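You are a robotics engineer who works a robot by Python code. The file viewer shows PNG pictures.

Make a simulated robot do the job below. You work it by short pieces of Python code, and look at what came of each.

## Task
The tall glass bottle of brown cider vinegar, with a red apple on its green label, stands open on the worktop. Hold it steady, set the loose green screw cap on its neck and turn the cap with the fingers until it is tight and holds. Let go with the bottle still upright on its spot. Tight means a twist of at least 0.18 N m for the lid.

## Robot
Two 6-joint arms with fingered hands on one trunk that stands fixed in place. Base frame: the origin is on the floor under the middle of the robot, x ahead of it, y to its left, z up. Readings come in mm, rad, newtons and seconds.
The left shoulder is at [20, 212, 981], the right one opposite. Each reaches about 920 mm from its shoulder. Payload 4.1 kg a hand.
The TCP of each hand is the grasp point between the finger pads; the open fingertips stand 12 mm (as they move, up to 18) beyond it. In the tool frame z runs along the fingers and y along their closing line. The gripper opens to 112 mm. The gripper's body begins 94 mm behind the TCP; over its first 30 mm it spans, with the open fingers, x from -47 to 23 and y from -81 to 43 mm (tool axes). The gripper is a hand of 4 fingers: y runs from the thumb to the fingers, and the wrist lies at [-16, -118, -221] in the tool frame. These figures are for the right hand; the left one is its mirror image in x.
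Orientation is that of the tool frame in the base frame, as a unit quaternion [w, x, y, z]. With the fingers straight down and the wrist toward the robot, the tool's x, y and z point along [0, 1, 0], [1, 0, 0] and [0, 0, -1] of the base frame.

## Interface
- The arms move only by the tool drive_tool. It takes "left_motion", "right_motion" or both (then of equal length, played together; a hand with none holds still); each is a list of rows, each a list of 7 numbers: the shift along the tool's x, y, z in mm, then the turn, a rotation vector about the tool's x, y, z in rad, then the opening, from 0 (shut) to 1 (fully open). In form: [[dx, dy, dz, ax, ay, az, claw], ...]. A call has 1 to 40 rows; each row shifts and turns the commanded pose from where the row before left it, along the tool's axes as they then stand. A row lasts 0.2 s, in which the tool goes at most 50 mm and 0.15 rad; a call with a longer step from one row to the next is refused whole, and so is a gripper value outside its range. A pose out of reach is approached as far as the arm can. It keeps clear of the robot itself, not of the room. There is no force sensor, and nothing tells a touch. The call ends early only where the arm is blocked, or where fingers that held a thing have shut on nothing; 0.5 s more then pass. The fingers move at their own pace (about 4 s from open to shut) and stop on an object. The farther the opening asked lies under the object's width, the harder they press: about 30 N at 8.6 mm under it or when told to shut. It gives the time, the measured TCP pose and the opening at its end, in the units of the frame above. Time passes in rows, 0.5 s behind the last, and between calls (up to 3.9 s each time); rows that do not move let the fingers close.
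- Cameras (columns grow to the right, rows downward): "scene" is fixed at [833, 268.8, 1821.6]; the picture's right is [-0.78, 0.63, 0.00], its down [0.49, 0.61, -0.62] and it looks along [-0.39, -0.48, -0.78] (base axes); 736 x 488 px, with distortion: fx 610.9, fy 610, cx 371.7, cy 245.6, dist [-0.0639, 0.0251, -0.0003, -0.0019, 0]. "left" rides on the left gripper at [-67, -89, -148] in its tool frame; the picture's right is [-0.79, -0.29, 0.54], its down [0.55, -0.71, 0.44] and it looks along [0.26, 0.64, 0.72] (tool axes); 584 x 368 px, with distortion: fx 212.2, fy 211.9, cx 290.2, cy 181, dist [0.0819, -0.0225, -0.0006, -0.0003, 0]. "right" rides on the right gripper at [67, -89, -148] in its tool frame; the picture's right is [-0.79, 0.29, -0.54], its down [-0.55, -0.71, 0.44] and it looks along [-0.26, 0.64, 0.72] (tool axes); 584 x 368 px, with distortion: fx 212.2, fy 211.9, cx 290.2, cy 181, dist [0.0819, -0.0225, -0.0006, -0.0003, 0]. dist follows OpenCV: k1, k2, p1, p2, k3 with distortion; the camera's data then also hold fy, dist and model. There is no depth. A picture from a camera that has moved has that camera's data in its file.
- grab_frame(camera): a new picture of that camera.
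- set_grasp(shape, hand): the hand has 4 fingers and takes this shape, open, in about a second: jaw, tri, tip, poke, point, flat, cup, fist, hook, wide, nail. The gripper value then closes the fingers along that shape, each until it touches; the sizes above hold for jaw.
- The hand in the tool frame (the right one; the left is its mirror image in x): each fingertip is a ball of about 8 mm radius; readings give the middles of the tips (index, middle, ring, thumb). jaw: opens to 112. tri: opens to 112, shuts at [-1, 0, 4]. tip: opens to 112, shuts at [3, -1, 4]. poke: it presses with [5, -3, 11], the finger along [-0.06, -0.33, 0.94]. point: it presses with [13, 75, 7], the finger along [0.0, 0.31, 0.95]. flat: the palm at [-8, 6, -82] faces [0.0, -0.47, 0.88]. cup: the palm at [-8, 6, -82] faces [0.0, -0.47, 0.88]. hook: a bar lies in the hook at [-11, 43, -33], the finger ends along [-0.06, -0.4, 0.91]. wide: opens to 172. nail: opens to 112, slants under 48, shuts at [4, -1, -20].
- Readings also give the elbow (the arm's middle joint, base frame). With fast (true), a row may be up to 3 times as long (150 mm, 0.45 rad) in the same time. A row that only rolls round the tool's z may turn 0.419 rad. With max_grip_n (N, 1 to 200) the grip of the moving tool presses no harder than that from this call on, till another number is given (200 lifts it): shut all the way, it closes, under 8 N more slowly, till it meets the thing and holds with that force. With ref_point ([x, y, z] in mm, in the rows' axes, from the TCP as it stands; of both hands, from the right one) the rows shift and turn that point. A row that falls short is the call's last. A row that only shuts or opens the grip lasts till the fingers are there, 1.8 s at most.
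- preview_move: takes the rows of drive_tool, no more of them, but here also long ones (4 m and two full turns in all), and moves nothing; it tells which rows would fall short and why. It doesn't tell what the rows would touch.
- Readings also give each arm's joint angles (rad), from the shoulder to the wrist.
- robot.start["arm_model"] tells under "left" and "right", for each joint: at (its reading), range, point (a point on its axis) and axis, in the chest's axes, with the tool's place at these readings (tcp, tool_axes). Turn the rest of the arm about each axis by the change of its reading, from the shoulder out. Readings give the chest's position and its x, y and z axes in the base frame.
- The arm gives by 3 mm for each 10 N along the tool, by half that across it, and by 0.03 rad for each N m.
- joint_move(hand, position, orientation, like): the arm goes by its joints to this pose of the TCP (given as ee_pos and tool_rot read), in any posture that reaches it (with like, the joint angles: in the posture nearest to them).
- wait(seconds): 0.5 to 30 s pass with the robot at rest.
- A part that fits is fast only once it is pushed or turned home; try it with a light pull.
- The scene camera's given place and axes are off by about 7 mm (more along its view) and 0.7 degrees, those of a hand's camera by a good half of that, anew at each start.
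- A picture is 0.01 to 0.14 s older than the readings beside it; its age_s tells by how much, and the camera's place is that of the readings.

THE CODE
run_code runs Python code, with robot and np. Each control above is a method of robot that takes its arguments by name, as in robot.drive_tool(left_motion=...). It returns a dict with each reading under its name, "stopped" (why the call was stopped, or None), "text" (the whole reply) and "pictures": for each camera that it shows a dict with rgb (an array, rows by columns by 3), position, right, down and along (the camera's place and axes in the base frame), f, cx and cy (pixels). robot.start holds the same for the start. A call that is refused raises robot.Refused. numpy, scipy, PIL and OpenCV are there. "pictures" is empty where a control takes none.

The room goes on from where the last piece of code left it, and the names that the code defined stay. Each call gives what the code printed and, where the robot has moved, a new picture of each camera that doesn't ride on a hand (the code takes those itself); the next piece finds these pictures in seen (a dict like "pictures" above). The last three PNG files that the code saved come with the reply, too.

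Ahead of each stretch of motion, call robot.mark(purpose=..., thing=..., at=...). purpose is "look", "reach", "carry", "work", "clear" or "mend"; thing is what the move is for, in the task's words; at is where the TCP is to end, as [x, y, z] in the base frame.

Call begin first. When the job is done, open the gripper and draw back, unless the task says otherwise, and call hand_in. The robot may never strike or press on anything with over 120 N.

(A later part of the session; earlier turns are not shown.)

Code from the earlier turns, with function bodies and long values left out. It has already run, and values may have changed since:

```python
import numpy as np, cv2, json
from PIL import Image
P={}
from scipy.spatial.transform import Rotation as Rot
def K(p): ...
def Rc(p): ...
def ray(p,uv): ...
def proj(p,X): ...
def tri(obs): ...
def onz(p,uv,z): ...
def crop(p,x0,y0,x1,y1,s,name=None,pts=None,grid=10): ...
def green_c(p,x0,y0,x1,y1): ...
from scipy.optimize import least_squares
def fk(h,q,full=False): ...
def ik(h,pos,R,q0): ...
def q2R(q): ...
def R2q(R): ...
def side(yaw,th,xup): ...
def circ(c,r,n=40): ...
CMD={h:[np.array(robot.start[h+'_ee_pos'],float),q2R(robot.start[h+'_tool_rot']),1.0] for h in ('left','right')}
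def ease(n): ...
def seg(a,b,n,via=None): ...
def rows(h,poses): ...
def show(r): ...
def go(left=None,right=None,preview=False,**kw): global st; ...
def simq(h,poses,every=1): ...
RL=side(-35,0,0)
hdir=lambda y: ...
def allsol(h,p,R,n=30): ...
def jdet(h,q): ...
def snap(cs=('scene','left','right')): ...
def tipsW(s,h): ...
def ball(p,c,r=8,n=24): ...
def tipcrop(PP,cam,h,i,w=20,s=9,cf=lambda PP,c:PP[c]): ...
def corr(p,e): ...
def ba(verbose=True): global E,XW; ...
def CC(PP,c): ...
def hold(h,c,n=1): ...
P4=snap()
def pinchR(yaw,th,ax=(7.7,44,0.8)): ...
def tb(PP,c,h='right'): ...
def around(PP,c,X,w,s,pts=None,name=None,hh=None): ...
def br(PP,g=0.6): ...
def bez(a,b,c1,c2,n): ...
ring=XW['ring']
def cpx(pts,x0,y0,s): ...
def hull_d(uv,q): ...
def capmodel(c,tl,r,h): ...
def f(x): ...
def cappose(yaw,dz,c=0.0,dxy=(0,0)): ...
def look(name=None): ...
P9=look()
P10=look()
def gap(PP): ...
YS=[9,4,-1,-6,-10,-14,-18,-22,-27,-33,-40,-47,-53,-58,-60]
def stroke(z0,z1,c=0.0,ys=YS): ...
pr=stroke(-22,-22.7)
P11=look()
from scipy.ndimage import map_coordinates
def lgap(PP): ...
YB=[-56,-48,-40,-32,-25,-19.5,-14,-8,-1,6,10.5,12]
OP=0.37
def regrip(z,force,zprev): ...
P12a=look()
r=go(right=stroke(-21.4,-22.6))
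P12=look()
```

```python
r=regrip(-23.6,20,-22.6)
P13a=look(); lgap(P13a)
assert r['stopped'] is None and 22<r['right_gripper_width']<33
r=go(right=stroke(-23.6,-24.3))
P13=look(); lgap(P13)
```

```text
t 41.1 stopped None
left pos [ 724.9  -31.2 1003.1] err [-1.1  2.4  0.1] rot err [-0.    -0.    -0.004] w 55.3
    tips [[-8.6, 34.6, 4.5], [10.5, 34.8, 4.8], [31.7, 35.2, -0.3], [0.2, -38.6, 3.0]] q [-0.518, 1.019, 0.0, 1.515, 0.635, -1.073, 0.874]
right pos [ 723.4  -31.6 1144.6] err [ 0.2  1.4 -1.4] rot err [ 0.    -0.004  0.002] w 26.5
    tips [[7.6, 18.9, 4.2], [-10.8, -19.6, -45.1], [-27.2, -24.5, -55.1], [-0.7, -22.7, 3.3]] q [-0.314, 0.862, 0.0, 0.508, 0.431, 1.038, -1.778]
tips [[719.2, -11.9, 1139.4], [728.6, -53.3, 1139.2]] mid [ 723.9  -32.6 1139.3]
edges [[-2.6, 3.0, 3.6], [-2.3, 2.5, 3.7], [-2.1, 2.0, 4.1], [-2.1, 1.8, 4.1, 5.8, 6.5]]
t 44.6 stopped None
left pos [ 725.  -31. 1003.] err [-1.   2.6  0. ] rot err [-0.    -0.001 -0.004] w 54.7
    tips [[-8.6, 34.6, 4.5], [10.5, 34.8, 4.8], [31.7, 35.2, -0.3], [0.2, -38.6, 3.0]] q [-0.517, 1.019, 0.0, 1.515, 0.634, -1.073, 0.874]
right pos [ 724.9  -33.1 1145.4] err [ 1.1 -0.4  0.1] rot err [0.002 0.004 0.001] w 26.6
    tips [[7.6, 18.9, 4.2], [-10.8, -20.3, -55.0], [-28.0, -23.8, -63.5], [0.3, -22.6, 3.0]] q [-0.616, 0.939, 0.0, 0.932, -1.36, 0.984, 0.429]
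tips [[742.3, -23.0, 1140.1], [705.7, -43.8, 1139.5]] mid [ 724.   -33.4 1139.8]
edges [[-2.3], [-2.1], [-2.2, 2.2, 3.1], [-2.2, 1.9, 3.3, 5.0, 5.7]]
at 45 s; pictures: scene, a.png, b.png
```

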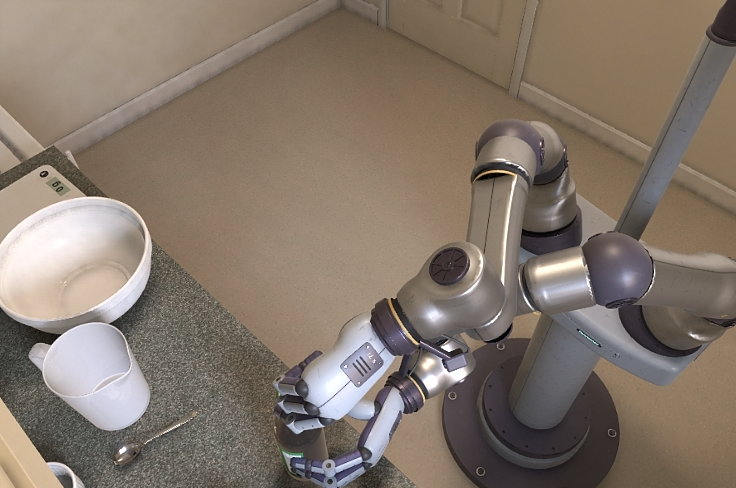

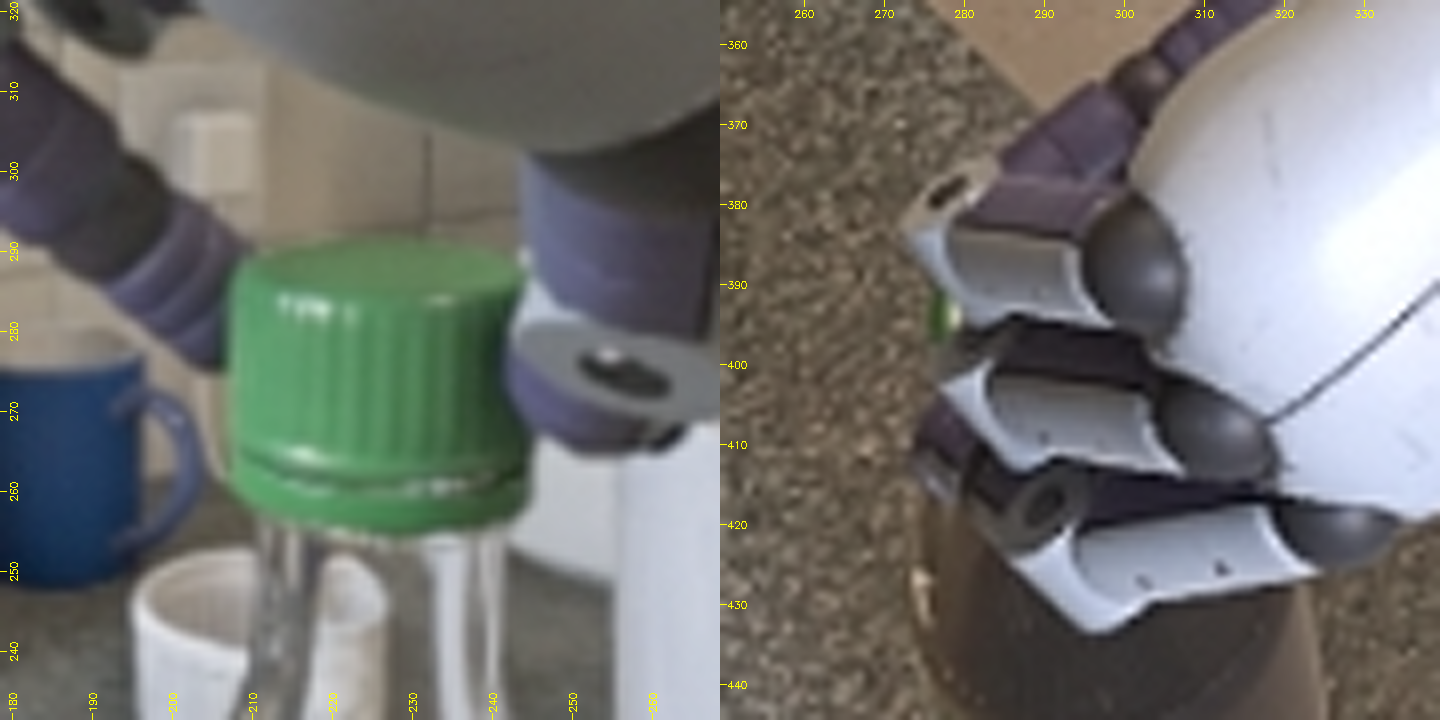

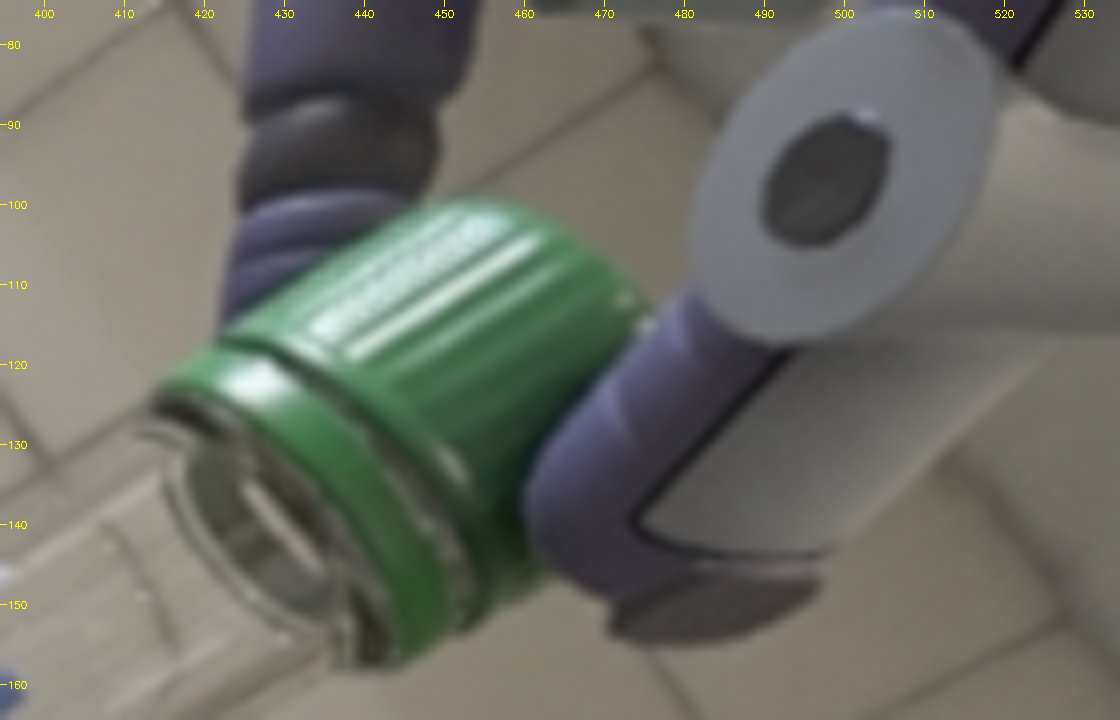

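```python
r=regrip(-24.8,20,-24.3)
P14a=look(); lgap(P14a)
assert r['stopped'] is None and 22<r['right_gripper_width']<33
r=go(right=stroke(-24.8,-25.5))
P14=look(); lgap(P14)
def labels(*PS): Image.fromarray(np.hstack([crop(PP['left'],260,190,370,310,4) for PP in PS])).save('c.png')
labels(P4,P13,P14)
```

```text
t 49.9 stopped None
left pos [ 725.   -31.3 1003.1] err [-1.   2.3  0.1] rot err [ 0.004 -0.001 -0.003] w 55.1
    tips [[-8.8, 35.2, 5.2], [10.5, 34.8, 4.8], [31.7, 35.9, 0.2], [0.2, -38.6, 3.0]] q [-0.518, 1.019, 0.0, 1.513, 0.635, -1.073, 0.873]
right pos [ 723.3  -32.4 1144.5] err [ 0.1  0.6 -0.3] rot err [ 0.002 -0.005 -0.002] w 25.0
    tips [[8.3, 19.5, 4.7], [-10.7, -19.0, -43.7], [-27.3, -24.3, -54.3], [-0.8, -20.3, 2.6]] q [-0.314, 0.86, 0.0, 0.513, 0.431, 1.035, -1.778]
tips [[719.0, -12.0, 1138.6], [727.8, -51.9, 1140.0]] mid [ 723.4  -31.9 1139.3]
edges [[-2.5], [-2.3], [-2.2, 2.2, 3.4], [-2.0, 1.9, 3.3, 5.0, 5.7]]
t 53.4 stopped None
left pos [ 725.   -31.8 1003.3] err [-1.   1.8  0.3] rot err [ 0.002  0.001 -0.009] w 54.7
    tips [[-8.8, 35.2, 5.2], [10.5, 34.8, 4.8], [31.1, 35.3, -0.3], [0.2, -38.6, 3.0]] q [-0.517, 1.018, 0.0, 1.518, 0.625, -1.068, 0.878]
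right pos [ 724.8  -33.4 1144.9] err [ 1.  -0.7  0.8] rot err [ 0.004 -0.006  0.01 ] w 22.7
    tips [[7.4, 17.2, 3.5], [-10.8, -20.2, -54.7], [-27.8, -23.6, -62.9], [-3.0, -22.1, 2.6]] q [-0.613, 0.923, 0.0, 0.972, -1.386, 0.965, 0.464]
tips [[740.4, -23.5, 1140.1], [706.6, -46.1, 1141.5]] mid [ 723.5  -34.8 1140.8]
edges [[-2.6], [-2.7], [-2.4], [-2.2, 1.9, 2.1, 4.2, 5.2]]
at 53 s; pictures: scene, a.png, b.png, c.png
```

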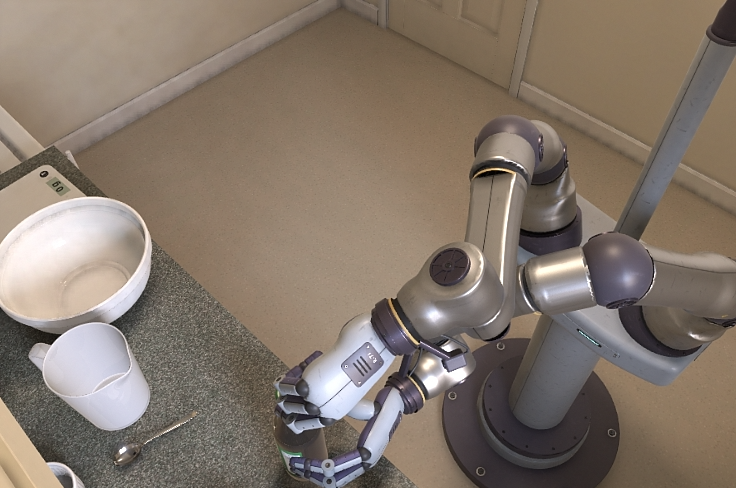

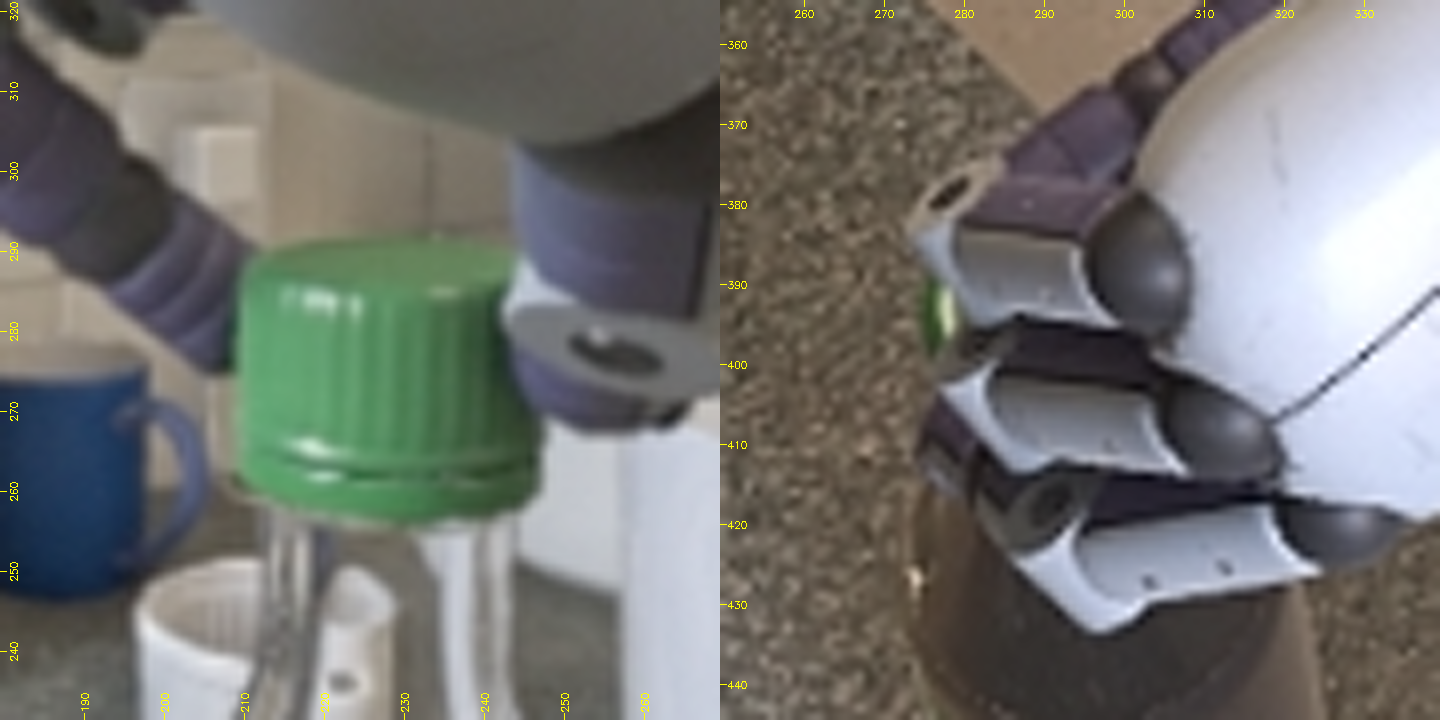

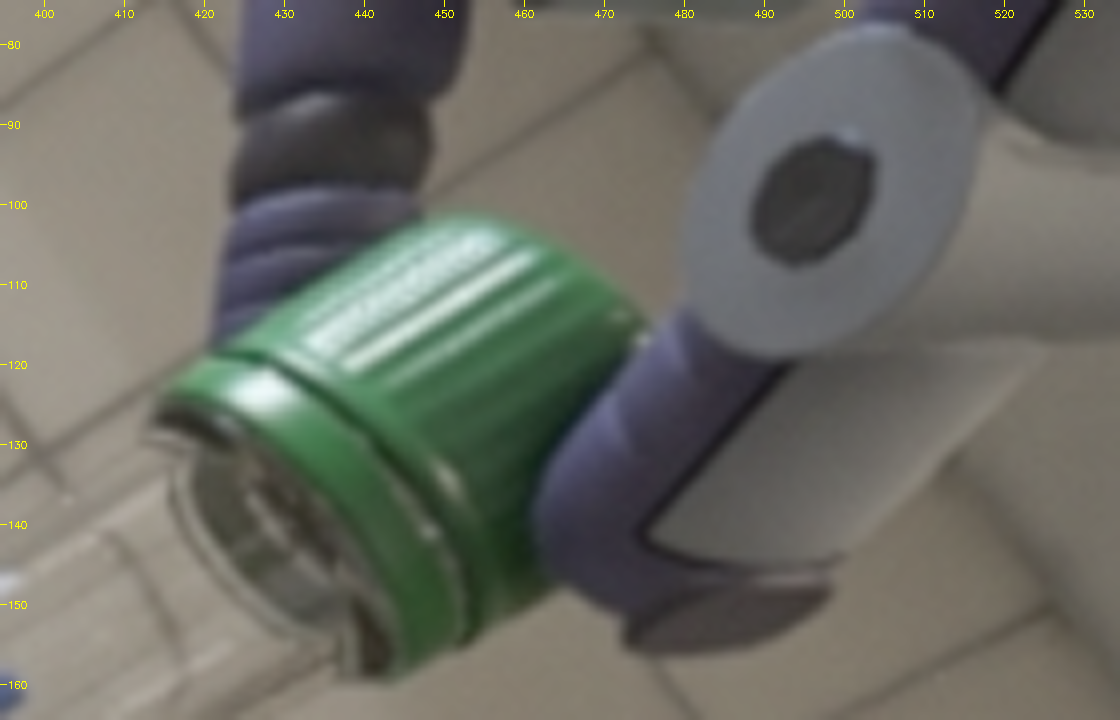

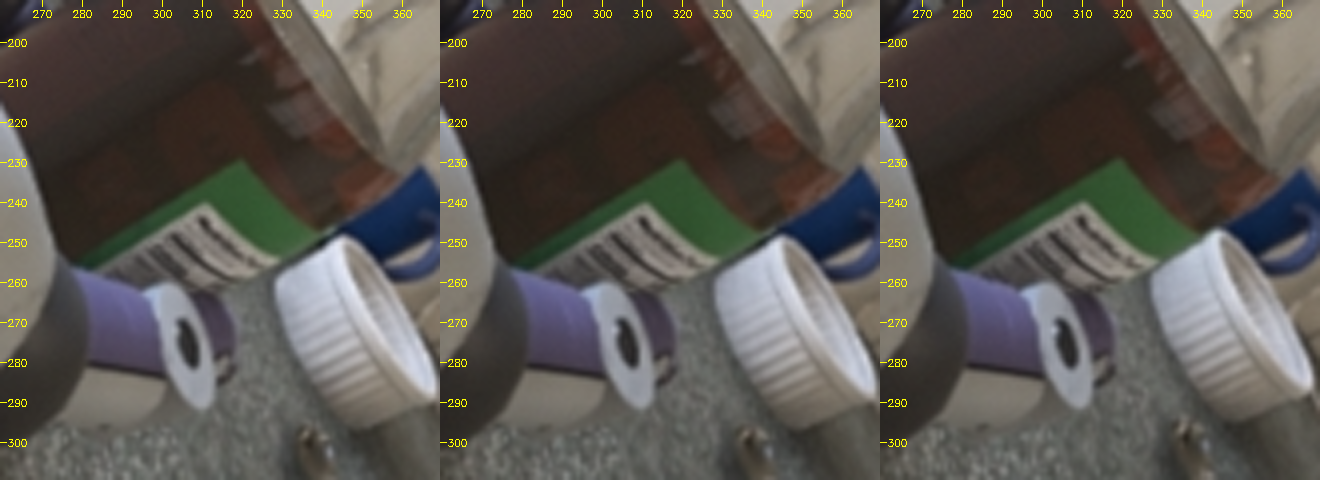

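```python
def bgrot(Pa,Pb,c,mask):
    a=cv2.cvtColor(Pa[c]['rgb'],cv2.COLOR_RGB2GRAY); b=cv2.cvtColor(Pb[c]['rgb'],cv2.COLOR_RGB2GRAY)
    p0=cv2.goodFeaturesToTrack(a,200,0.02,8,mask=mask); p1,ok,_=cv2.calcOpticalFlowPyrLK(a,b,p0,None,winSize=(15,15),maxLevel=2)
    p0=p0[ok[:,0]==1,0];p1=p1[ok[:,0]==1,0]; cam=CC(Pa,c)
    d0=np.array([ray(cam,u)[1] for u in p0]);d1=np.array([ray(cam,u)[1] for u in p1]); o=cam['position']
    n=np.array([0.99,0.125,0]); tw=((np.array([1290,-310,0])-o)@n)/np.maximum(d0@n,1e-3); tt=np.where(d0[:,2]<0,(930-o[2])/np.minimum(d0[:,2],-1e-3),1e9)
    X=d0*np.minimum(np.minimum(tw,tt),1500)[:,None]
    def f(x):
        Y=Rot.from_rotvec(x[:3]).inv().apply(X-x[3:]); Y/=np.linalg.norm(Y,axis=1)[:,None]; return np.r_[((Y-d1)*212/0.2).ravel(),(x[3:]-(Pb[c]['position']-Pa[c]['position']))/0.7]
    s=least_squares(f,np.zeros(6),loss='cauchy',x_scale=[.001]*3+[1]*3); s=least_squares(f,least_squares(f,np.zeros(6),loss='soft_l1').x,loss='cauchy')
    print(c,len(p0),'rot',s.x[:3].round(4).tolist(),'shift',s.x[3:].round(2),'given rot',Rot.from_matrix(Rc(Pb[c])@Rc(Pa[c]).T).as_rotvec().round(4).tolist(),'given shift',Pb[c]['position']-Pa[c]['position'])
ml=np.zeros((368,584),np.uint8); ml[5:110,150:390]=255; ml[200:360,380:580]=255
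mr=np.zeros((368,584),np.uint8); mr[5:110,150:450]=255; mr[110:195,150:265]=255; mr[275:360,150:260]=255; mr[310:365,260:420]=255
for a,b in [(P12,P13),(P13,P14),(P14a,P14)]: bgrot(a,b,'left',ml)
for a,b in [(P11,P13),(P12,P13),(P13,P14)]: bgrot(a,b,'right',mr)
Image.fromarray(np.vstack([P14['left']['rgb'],P14['right']['rgb']])).save('a.png')
```

```text
left 122 rot [-0.0014, 0.0006, -0.0002] shift [-0.37  0.52  0.2 ] given rot [-0.0013, -0.0002, -0.0003] given shift [-0.4  0.5 -0.1]
left 127 rot [0.0009, -0.0007, -0.0073] shift [ 0.26  0.26 -0.09] given rot [0.0016, 0.0007, -0.0077] given shift [-0.2  0.2 -0.6]
left 95 rot [0.0, -0.0013, -0.0078] shift [-0.02  0.16 -0.24] given rot [0.0007, 0.0004, -0.009] given shift [-0.3  0.7 -0.8]
right 167 rot [-0.0005, 0.0031, 0.0026] shift [ 1.19 -1.06 -1.6 ] given rot [-0.0007, 0.0023, 0.0] given shift [-0.2  0.5 -1.6]
right 139 rot [-0.0038, 0.005, 0.0031] shift [ 0.23 -1.13 -2.58] given rot [-0.0046, 0.0032, 0.0034] given shift [-1.1 -1.9 -3. ]
right 186 rot [0.0013, -0.0101, 0.0072] shift [-0.21 -1.13 -2.26] given rot [0.001, -0.0107, 0.0083] given shift [ 0.7 -1.8 -2.4]
at 53 s; pictures: a.png
```

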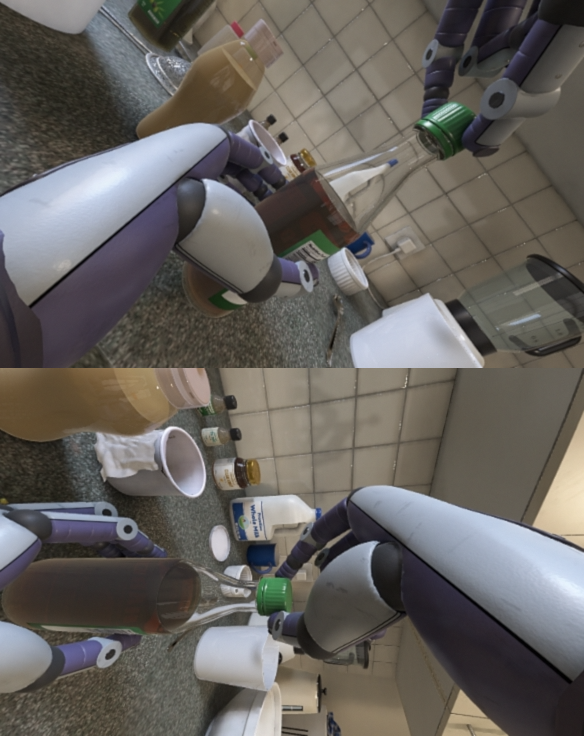

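```python
robot.mark(purpose="work",thing="green screw cap",at=cappose(-56,-25.6)[0].round().tolist())
pr=hold('right',OP,1)+[cappose(y,-25.6,OP) for y in (-56,-48,-40,-33,-30)]+[cappose(-30,-25.6,0.0)]
r=go(right=pr,max_grip_n=28)
P15a=look(); lgap(P15a); bgrot(P14a,P15a,'left',ml)
assert r['stopped'] is None and 20<r['right_gripper_width']<33
r=go(right=[cappose(y,-25.7) for y in (-32,-36,-40,-44,-48,-52,-55,-56)])
P15=look(); lgap(P15); bgrot(P15a,P15,'left',ml); labels(P14a,P15a,P15)
Image.fromarray(np.hstack([crop(br(PP,.75)['left'],405,85,495,165,8) for PP in (P15a,P15)])).save('b.png')
```

```text
t 57.3 stopped None
left pos [ 724.2  -31.2 1004.9] err [-1.8  2.4  1.9] rot err [ 0.003 -0.001 -0.001] w 55.3
    tips [[-9.1, 35.2, 4.1], [10.5, 34.8, 4.8], [32.0, 34.9, 0.0], [0.2, -38.6, 3.0]] q [-0.518, 1.019, 0.0, 1.515, 0.635, -1.072, 0.873]
right pos [ 723.9  -33.9 1144.7] err [ 0.4 -1.2  0.7] rot err [-0.002 -0.005 -0.004] w 26.4
    tips [[8.3, 19.7, 4.6], [-10.6, -19.4, -44.0], [-26.3, -22.2, -54.4], [-1.7, -20.0, 2.7]] q [-0.487, 0.672, 0.0, 1.347, -1.328, 0.393, 0.208]
tips [[734.4, -15.7, 1138.8], [714.8, -51.6, 1140.8]] mid [ 724.6  -33.6 1139.8]
edges [[-2.6], [-2.4], [-2.4], [-2.2, 4.4, 5.1]]
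left 95 rot [-0.0012, 0.0002, 0.0004] shift [-0.03 -0.06 -0.02] given rot [0.0007, 0.0036, 0.0003] given shift [-0.6  0.2  0.2]
t 59.4 stopped None
left pos [ 724.9  -30.2 1004. ] err [-1.1  3.4  1. ] rot err [ 0.001 -0.    -0.014] w 55.2
    tips [[-9.2, 34.6, 5.5], [11.0, 35.3, 3.9], [33.2, 35.5, -0.4], [0.2, -38.6, 3.0]] q [-0.515, 1.016, 0.0, 1.524, 0.62, -1.07, 0.885]
right pos [ 724.6  -34.4 1143.7] err [ 0.9 -1.7 -0.2] rot err [ 0.003 -0.002  0.015] w 23.7
    tips [[8.3, 17.5, 2.3], [-10.1, -20.4, -54.8], [-27.6, -23.9, -64.0], [-4.4, -21.5, 3.3]] q [-0.595, 0.866, 0.0, 1.073, -1.4, 0.878, 0.466]
tips [[738.9, -21.9, 1139.1], [708.5, -49.4, 1141.1]] mid [ 723.7  -35.7 1140.1]
edges [[-2.3], [-2.3], [-2.3], [-2.1, 4.8, 5.0]]
left 120 rot [-0.0006, -0.0011, -0.011] shift [-0.87  1.6   0.07] given rot [-0.0007, -0.0036, -0.0111] given shift [-1.1  2.1 -1.2]
at 59 s; pictures: scene, a.png, c.png, b.png
```

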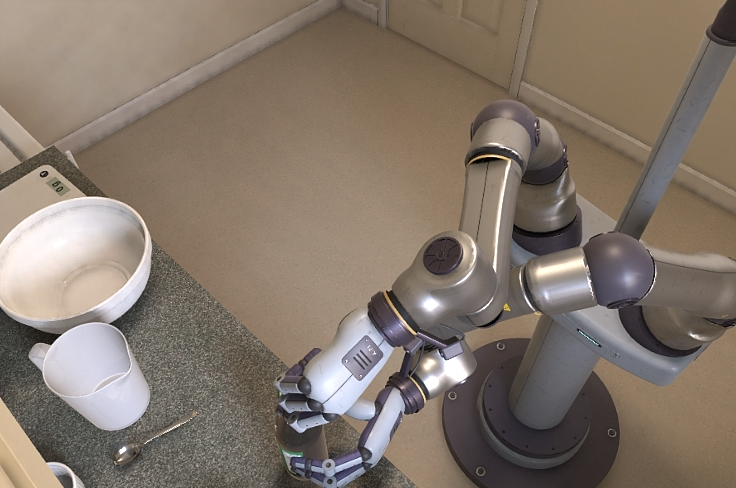

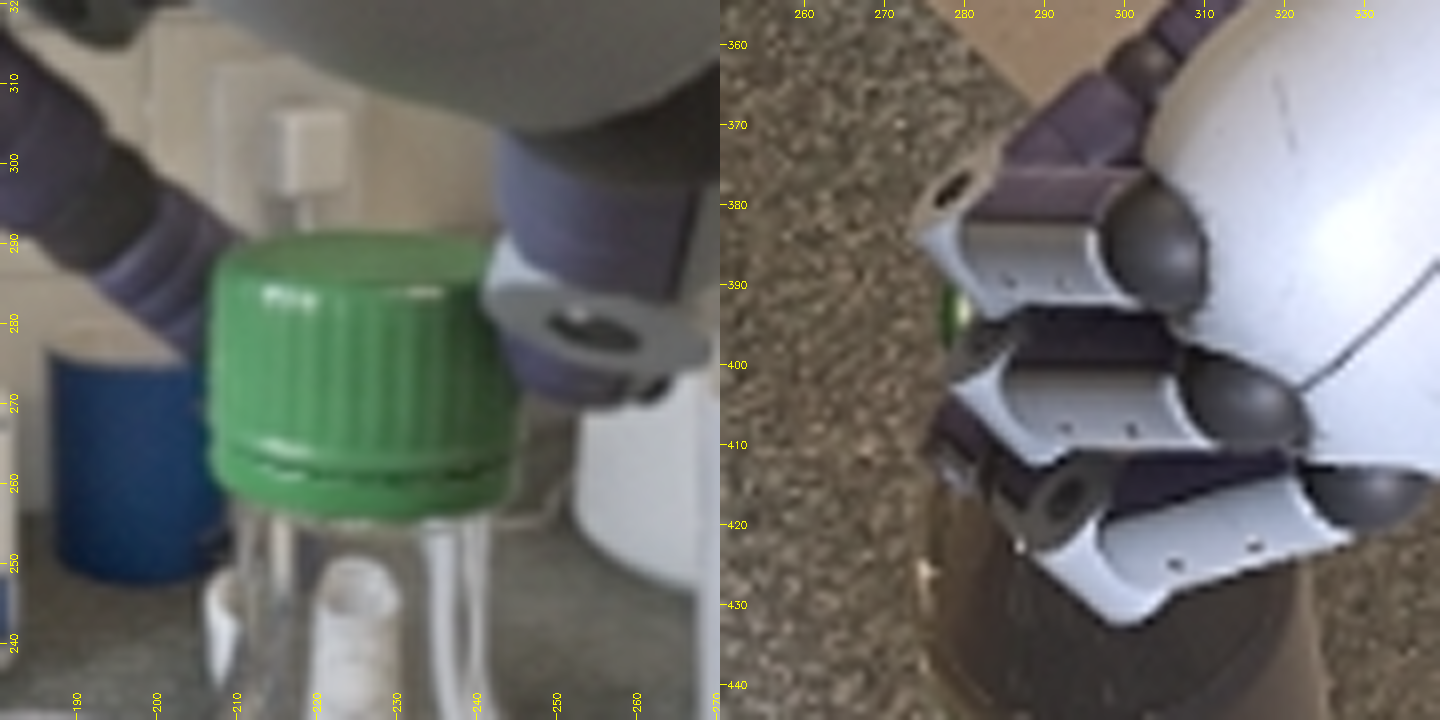

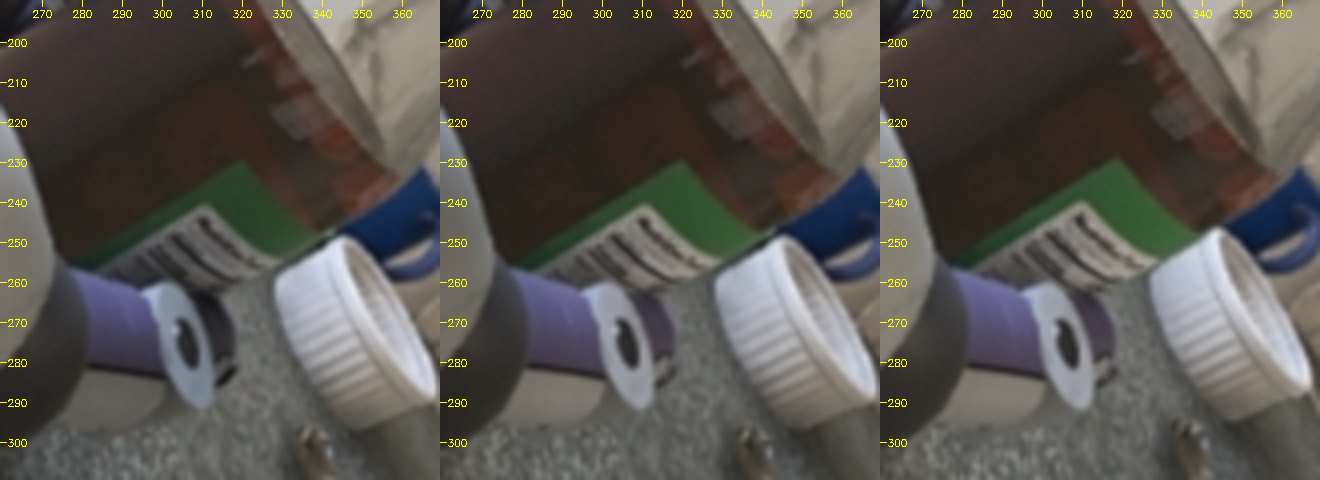

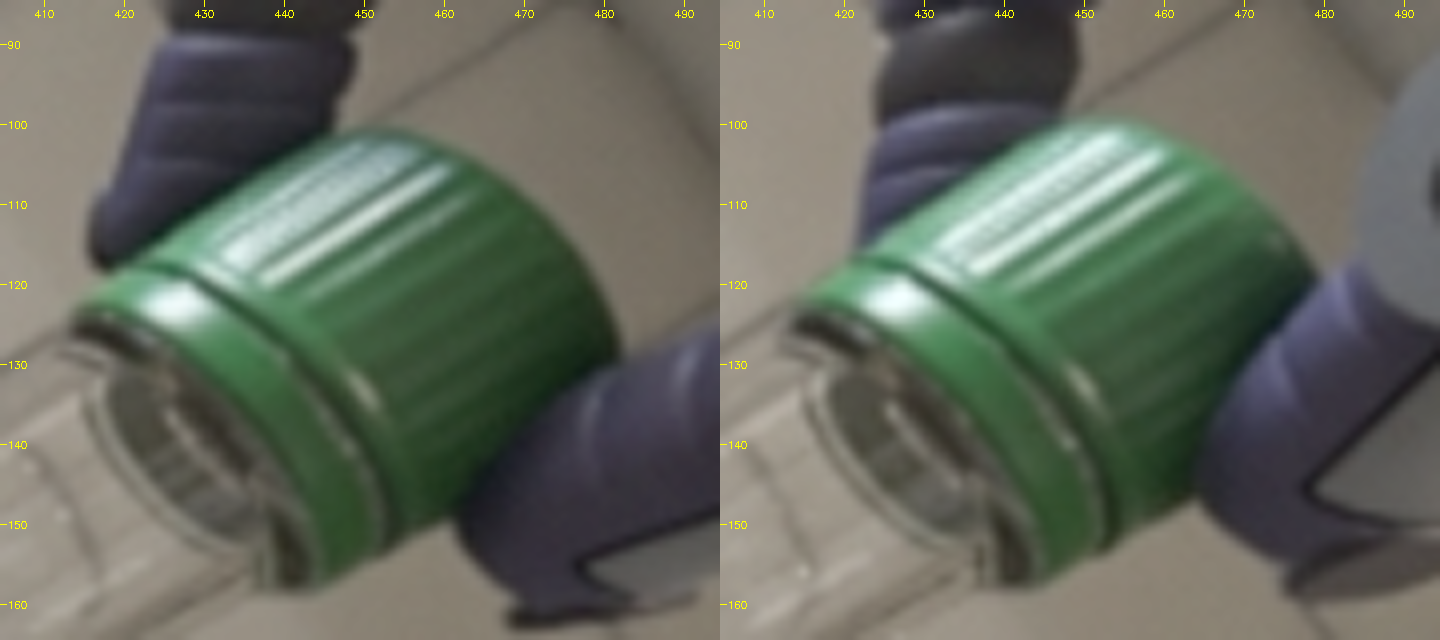

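```python
c0=CMD['right']; o=[c0[0],c0[1],0.5]
end=[np.array([620,-90,1235.]),cappose(-30,0)[1],0.7]
pr=[o]+seg(o,end,10,via=c0[0]-c0[1][:,2]*60+[-10,-20,20])
l0=CMD['left']; ol=[l0[0],l0[1],0.85]
endl=[np.array([590,35,1025.]),RL,1.0]
pl=[ol]+seg(ol,endl,10,via=l0[0]-RL[:,2]*90)
r=go(right=pr,preview=True); assert 'every row' in r['text']
r=go(left=pl,preview=True); assert 'every row' in r['text']
robot.mark(purpose="clear",thing="green screw cap",at=end[0].tolist())
r=go(right=pr); assert r['stopped'] is None
robot.mark(purpose="clear",thing="bottle of cider vinegar",at=endl[0].tolist())
r=go(left=pl)
P16=snap()
crop(P16['left'],0,0,584,368,2,'a.png',grid=50)
Image.fromarray(np.hstack([around(br(P16,.8),'left',ring,40,8),around(br(P16,.8),'right',ring,40,8)])).save('b.png')
Image.fromarray(np.hstack([crop(PP['scene'],0,140,360,488,2,grid=50) for PP in (P,P16)])).save('c.png')
```

```text
right_motion max step 21.0 0.061
every row is in reach
right fingertips at the last pose, as now bent (base frame): [[628.0, -75.0, 1231.0], [577.0, -94.0, 1277.0], [577.0, -103.0, 1295.0], [611.0, -111.0, 1233.0]]
left_motion max step 21.0 0.0
every row is in reach
left fingertips at the last pose, as now bent (base frame): [[614.0, 62.0, 1034.0], [613.0, 62.0, 1014.0], [611.0, 65.0, 993.0], [570.0, 2.0, 1025.0]]
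t 63.1 stopped None
left pos [ 725.4  -30.  1003.8] err [-0.6  3.6  0.8] rot err [ 0.004  0.002 -0.004] w 55.8
    tips [[-8.5, 34.9, 3.7], [11.0, 35.3, 3.9], [33.2, 35.5, -0.4], [0.2, -38.6, 3.0]] q [-0.518, 1.019, 0.0, 1.515, 0.635, -1.073, 0.874]
right pos [ 620.2  -92.4 1234.6] err [ 0.2 -2.4 -0.4] rot err [ 0.002 -0.008  0.001] w 75.5
    tips [[10.2, 45.1, 3.4], [-11.0, -16.0, -35.6], [-27.5, -22.9, -44.7], [0.5, -46.9, 2.6]] q [-0.574, 0.332, 0.0, 1.562, -1.117, 0.506, 0.009]
t 66.7 stopped None
left pos [ 591.2   36.1 1027.7] err [1.2 1.1 2.7] rot err [ 0.002  0.001 -0.002] w 109.8
    tips [[-11.9, 63.1, 3.7], [10.5, 63.4, 5.1], [33.1, 63.5, 1.2], [0.3, -63.3, 1.8]] q [-0.574, 0.744, 0.0, 2.143, 0.62, -1.372, 1.072]
right pos [ 620.4  -92.1 1234.5] err [ 0.4 -2.1 -0.5] rot err [ 0.001 -0.008 -0.002] w 75.5
    tips [[10.4, 45.8, 4.7], [-11.0, -16.0, -35.6], [-27.5, -22.9, -44.7], [0.5, -46.9, 2.6]] q [-0.576, 0.333, 0.0, 1.559, -1.115, 0.508, 0.007]
at 67 s; pictures: scene, a.png, b.png, c.png
```

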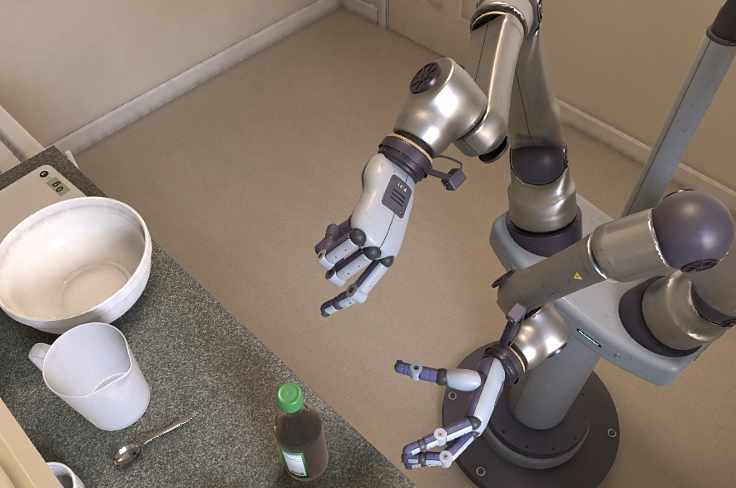

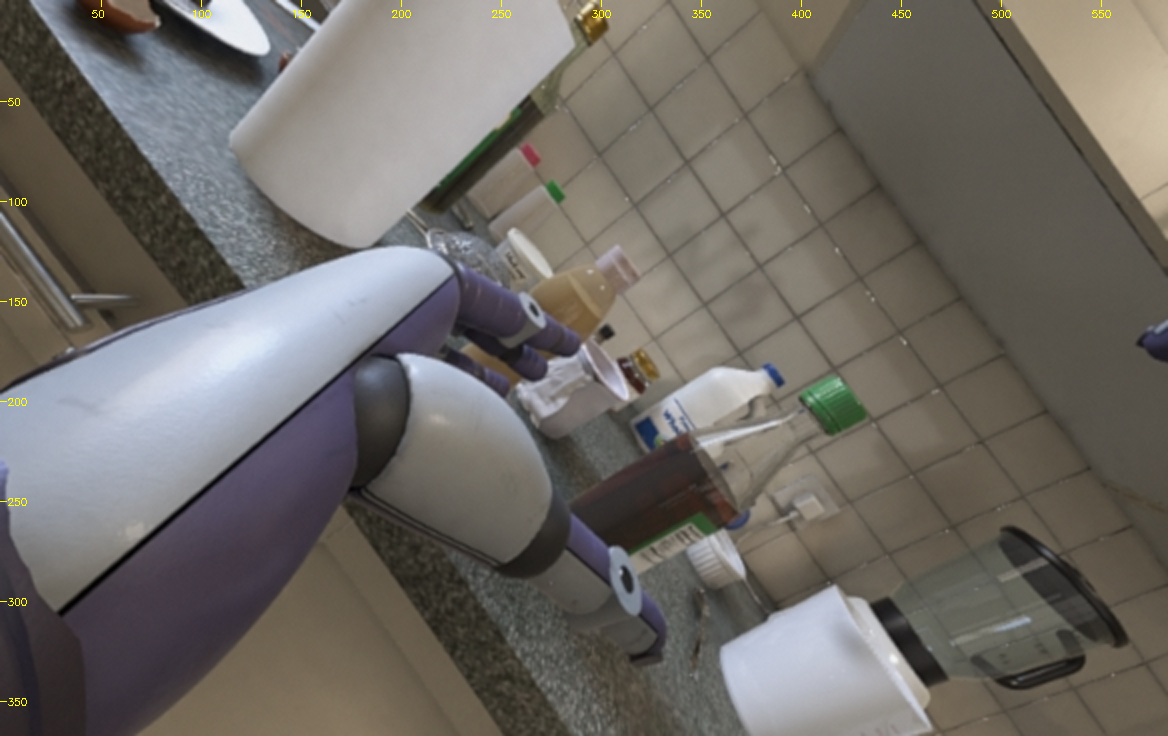

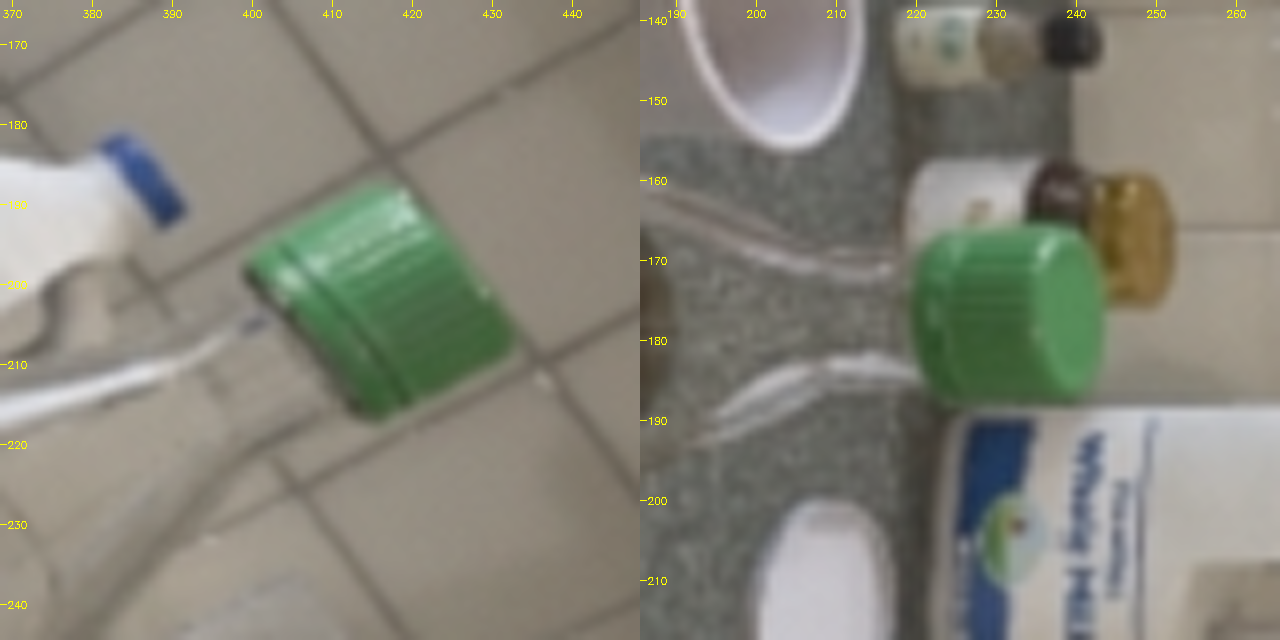

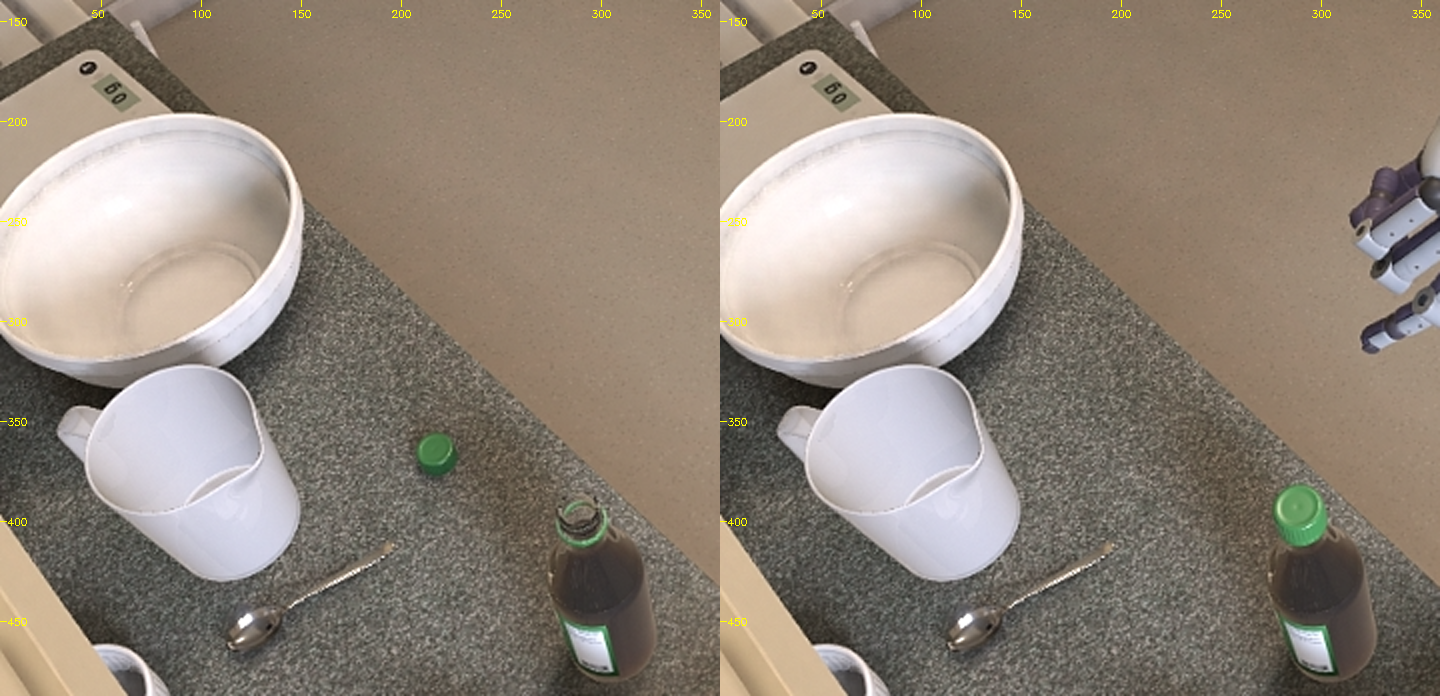

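Request:
hand_in()

```text
Handed in.
```

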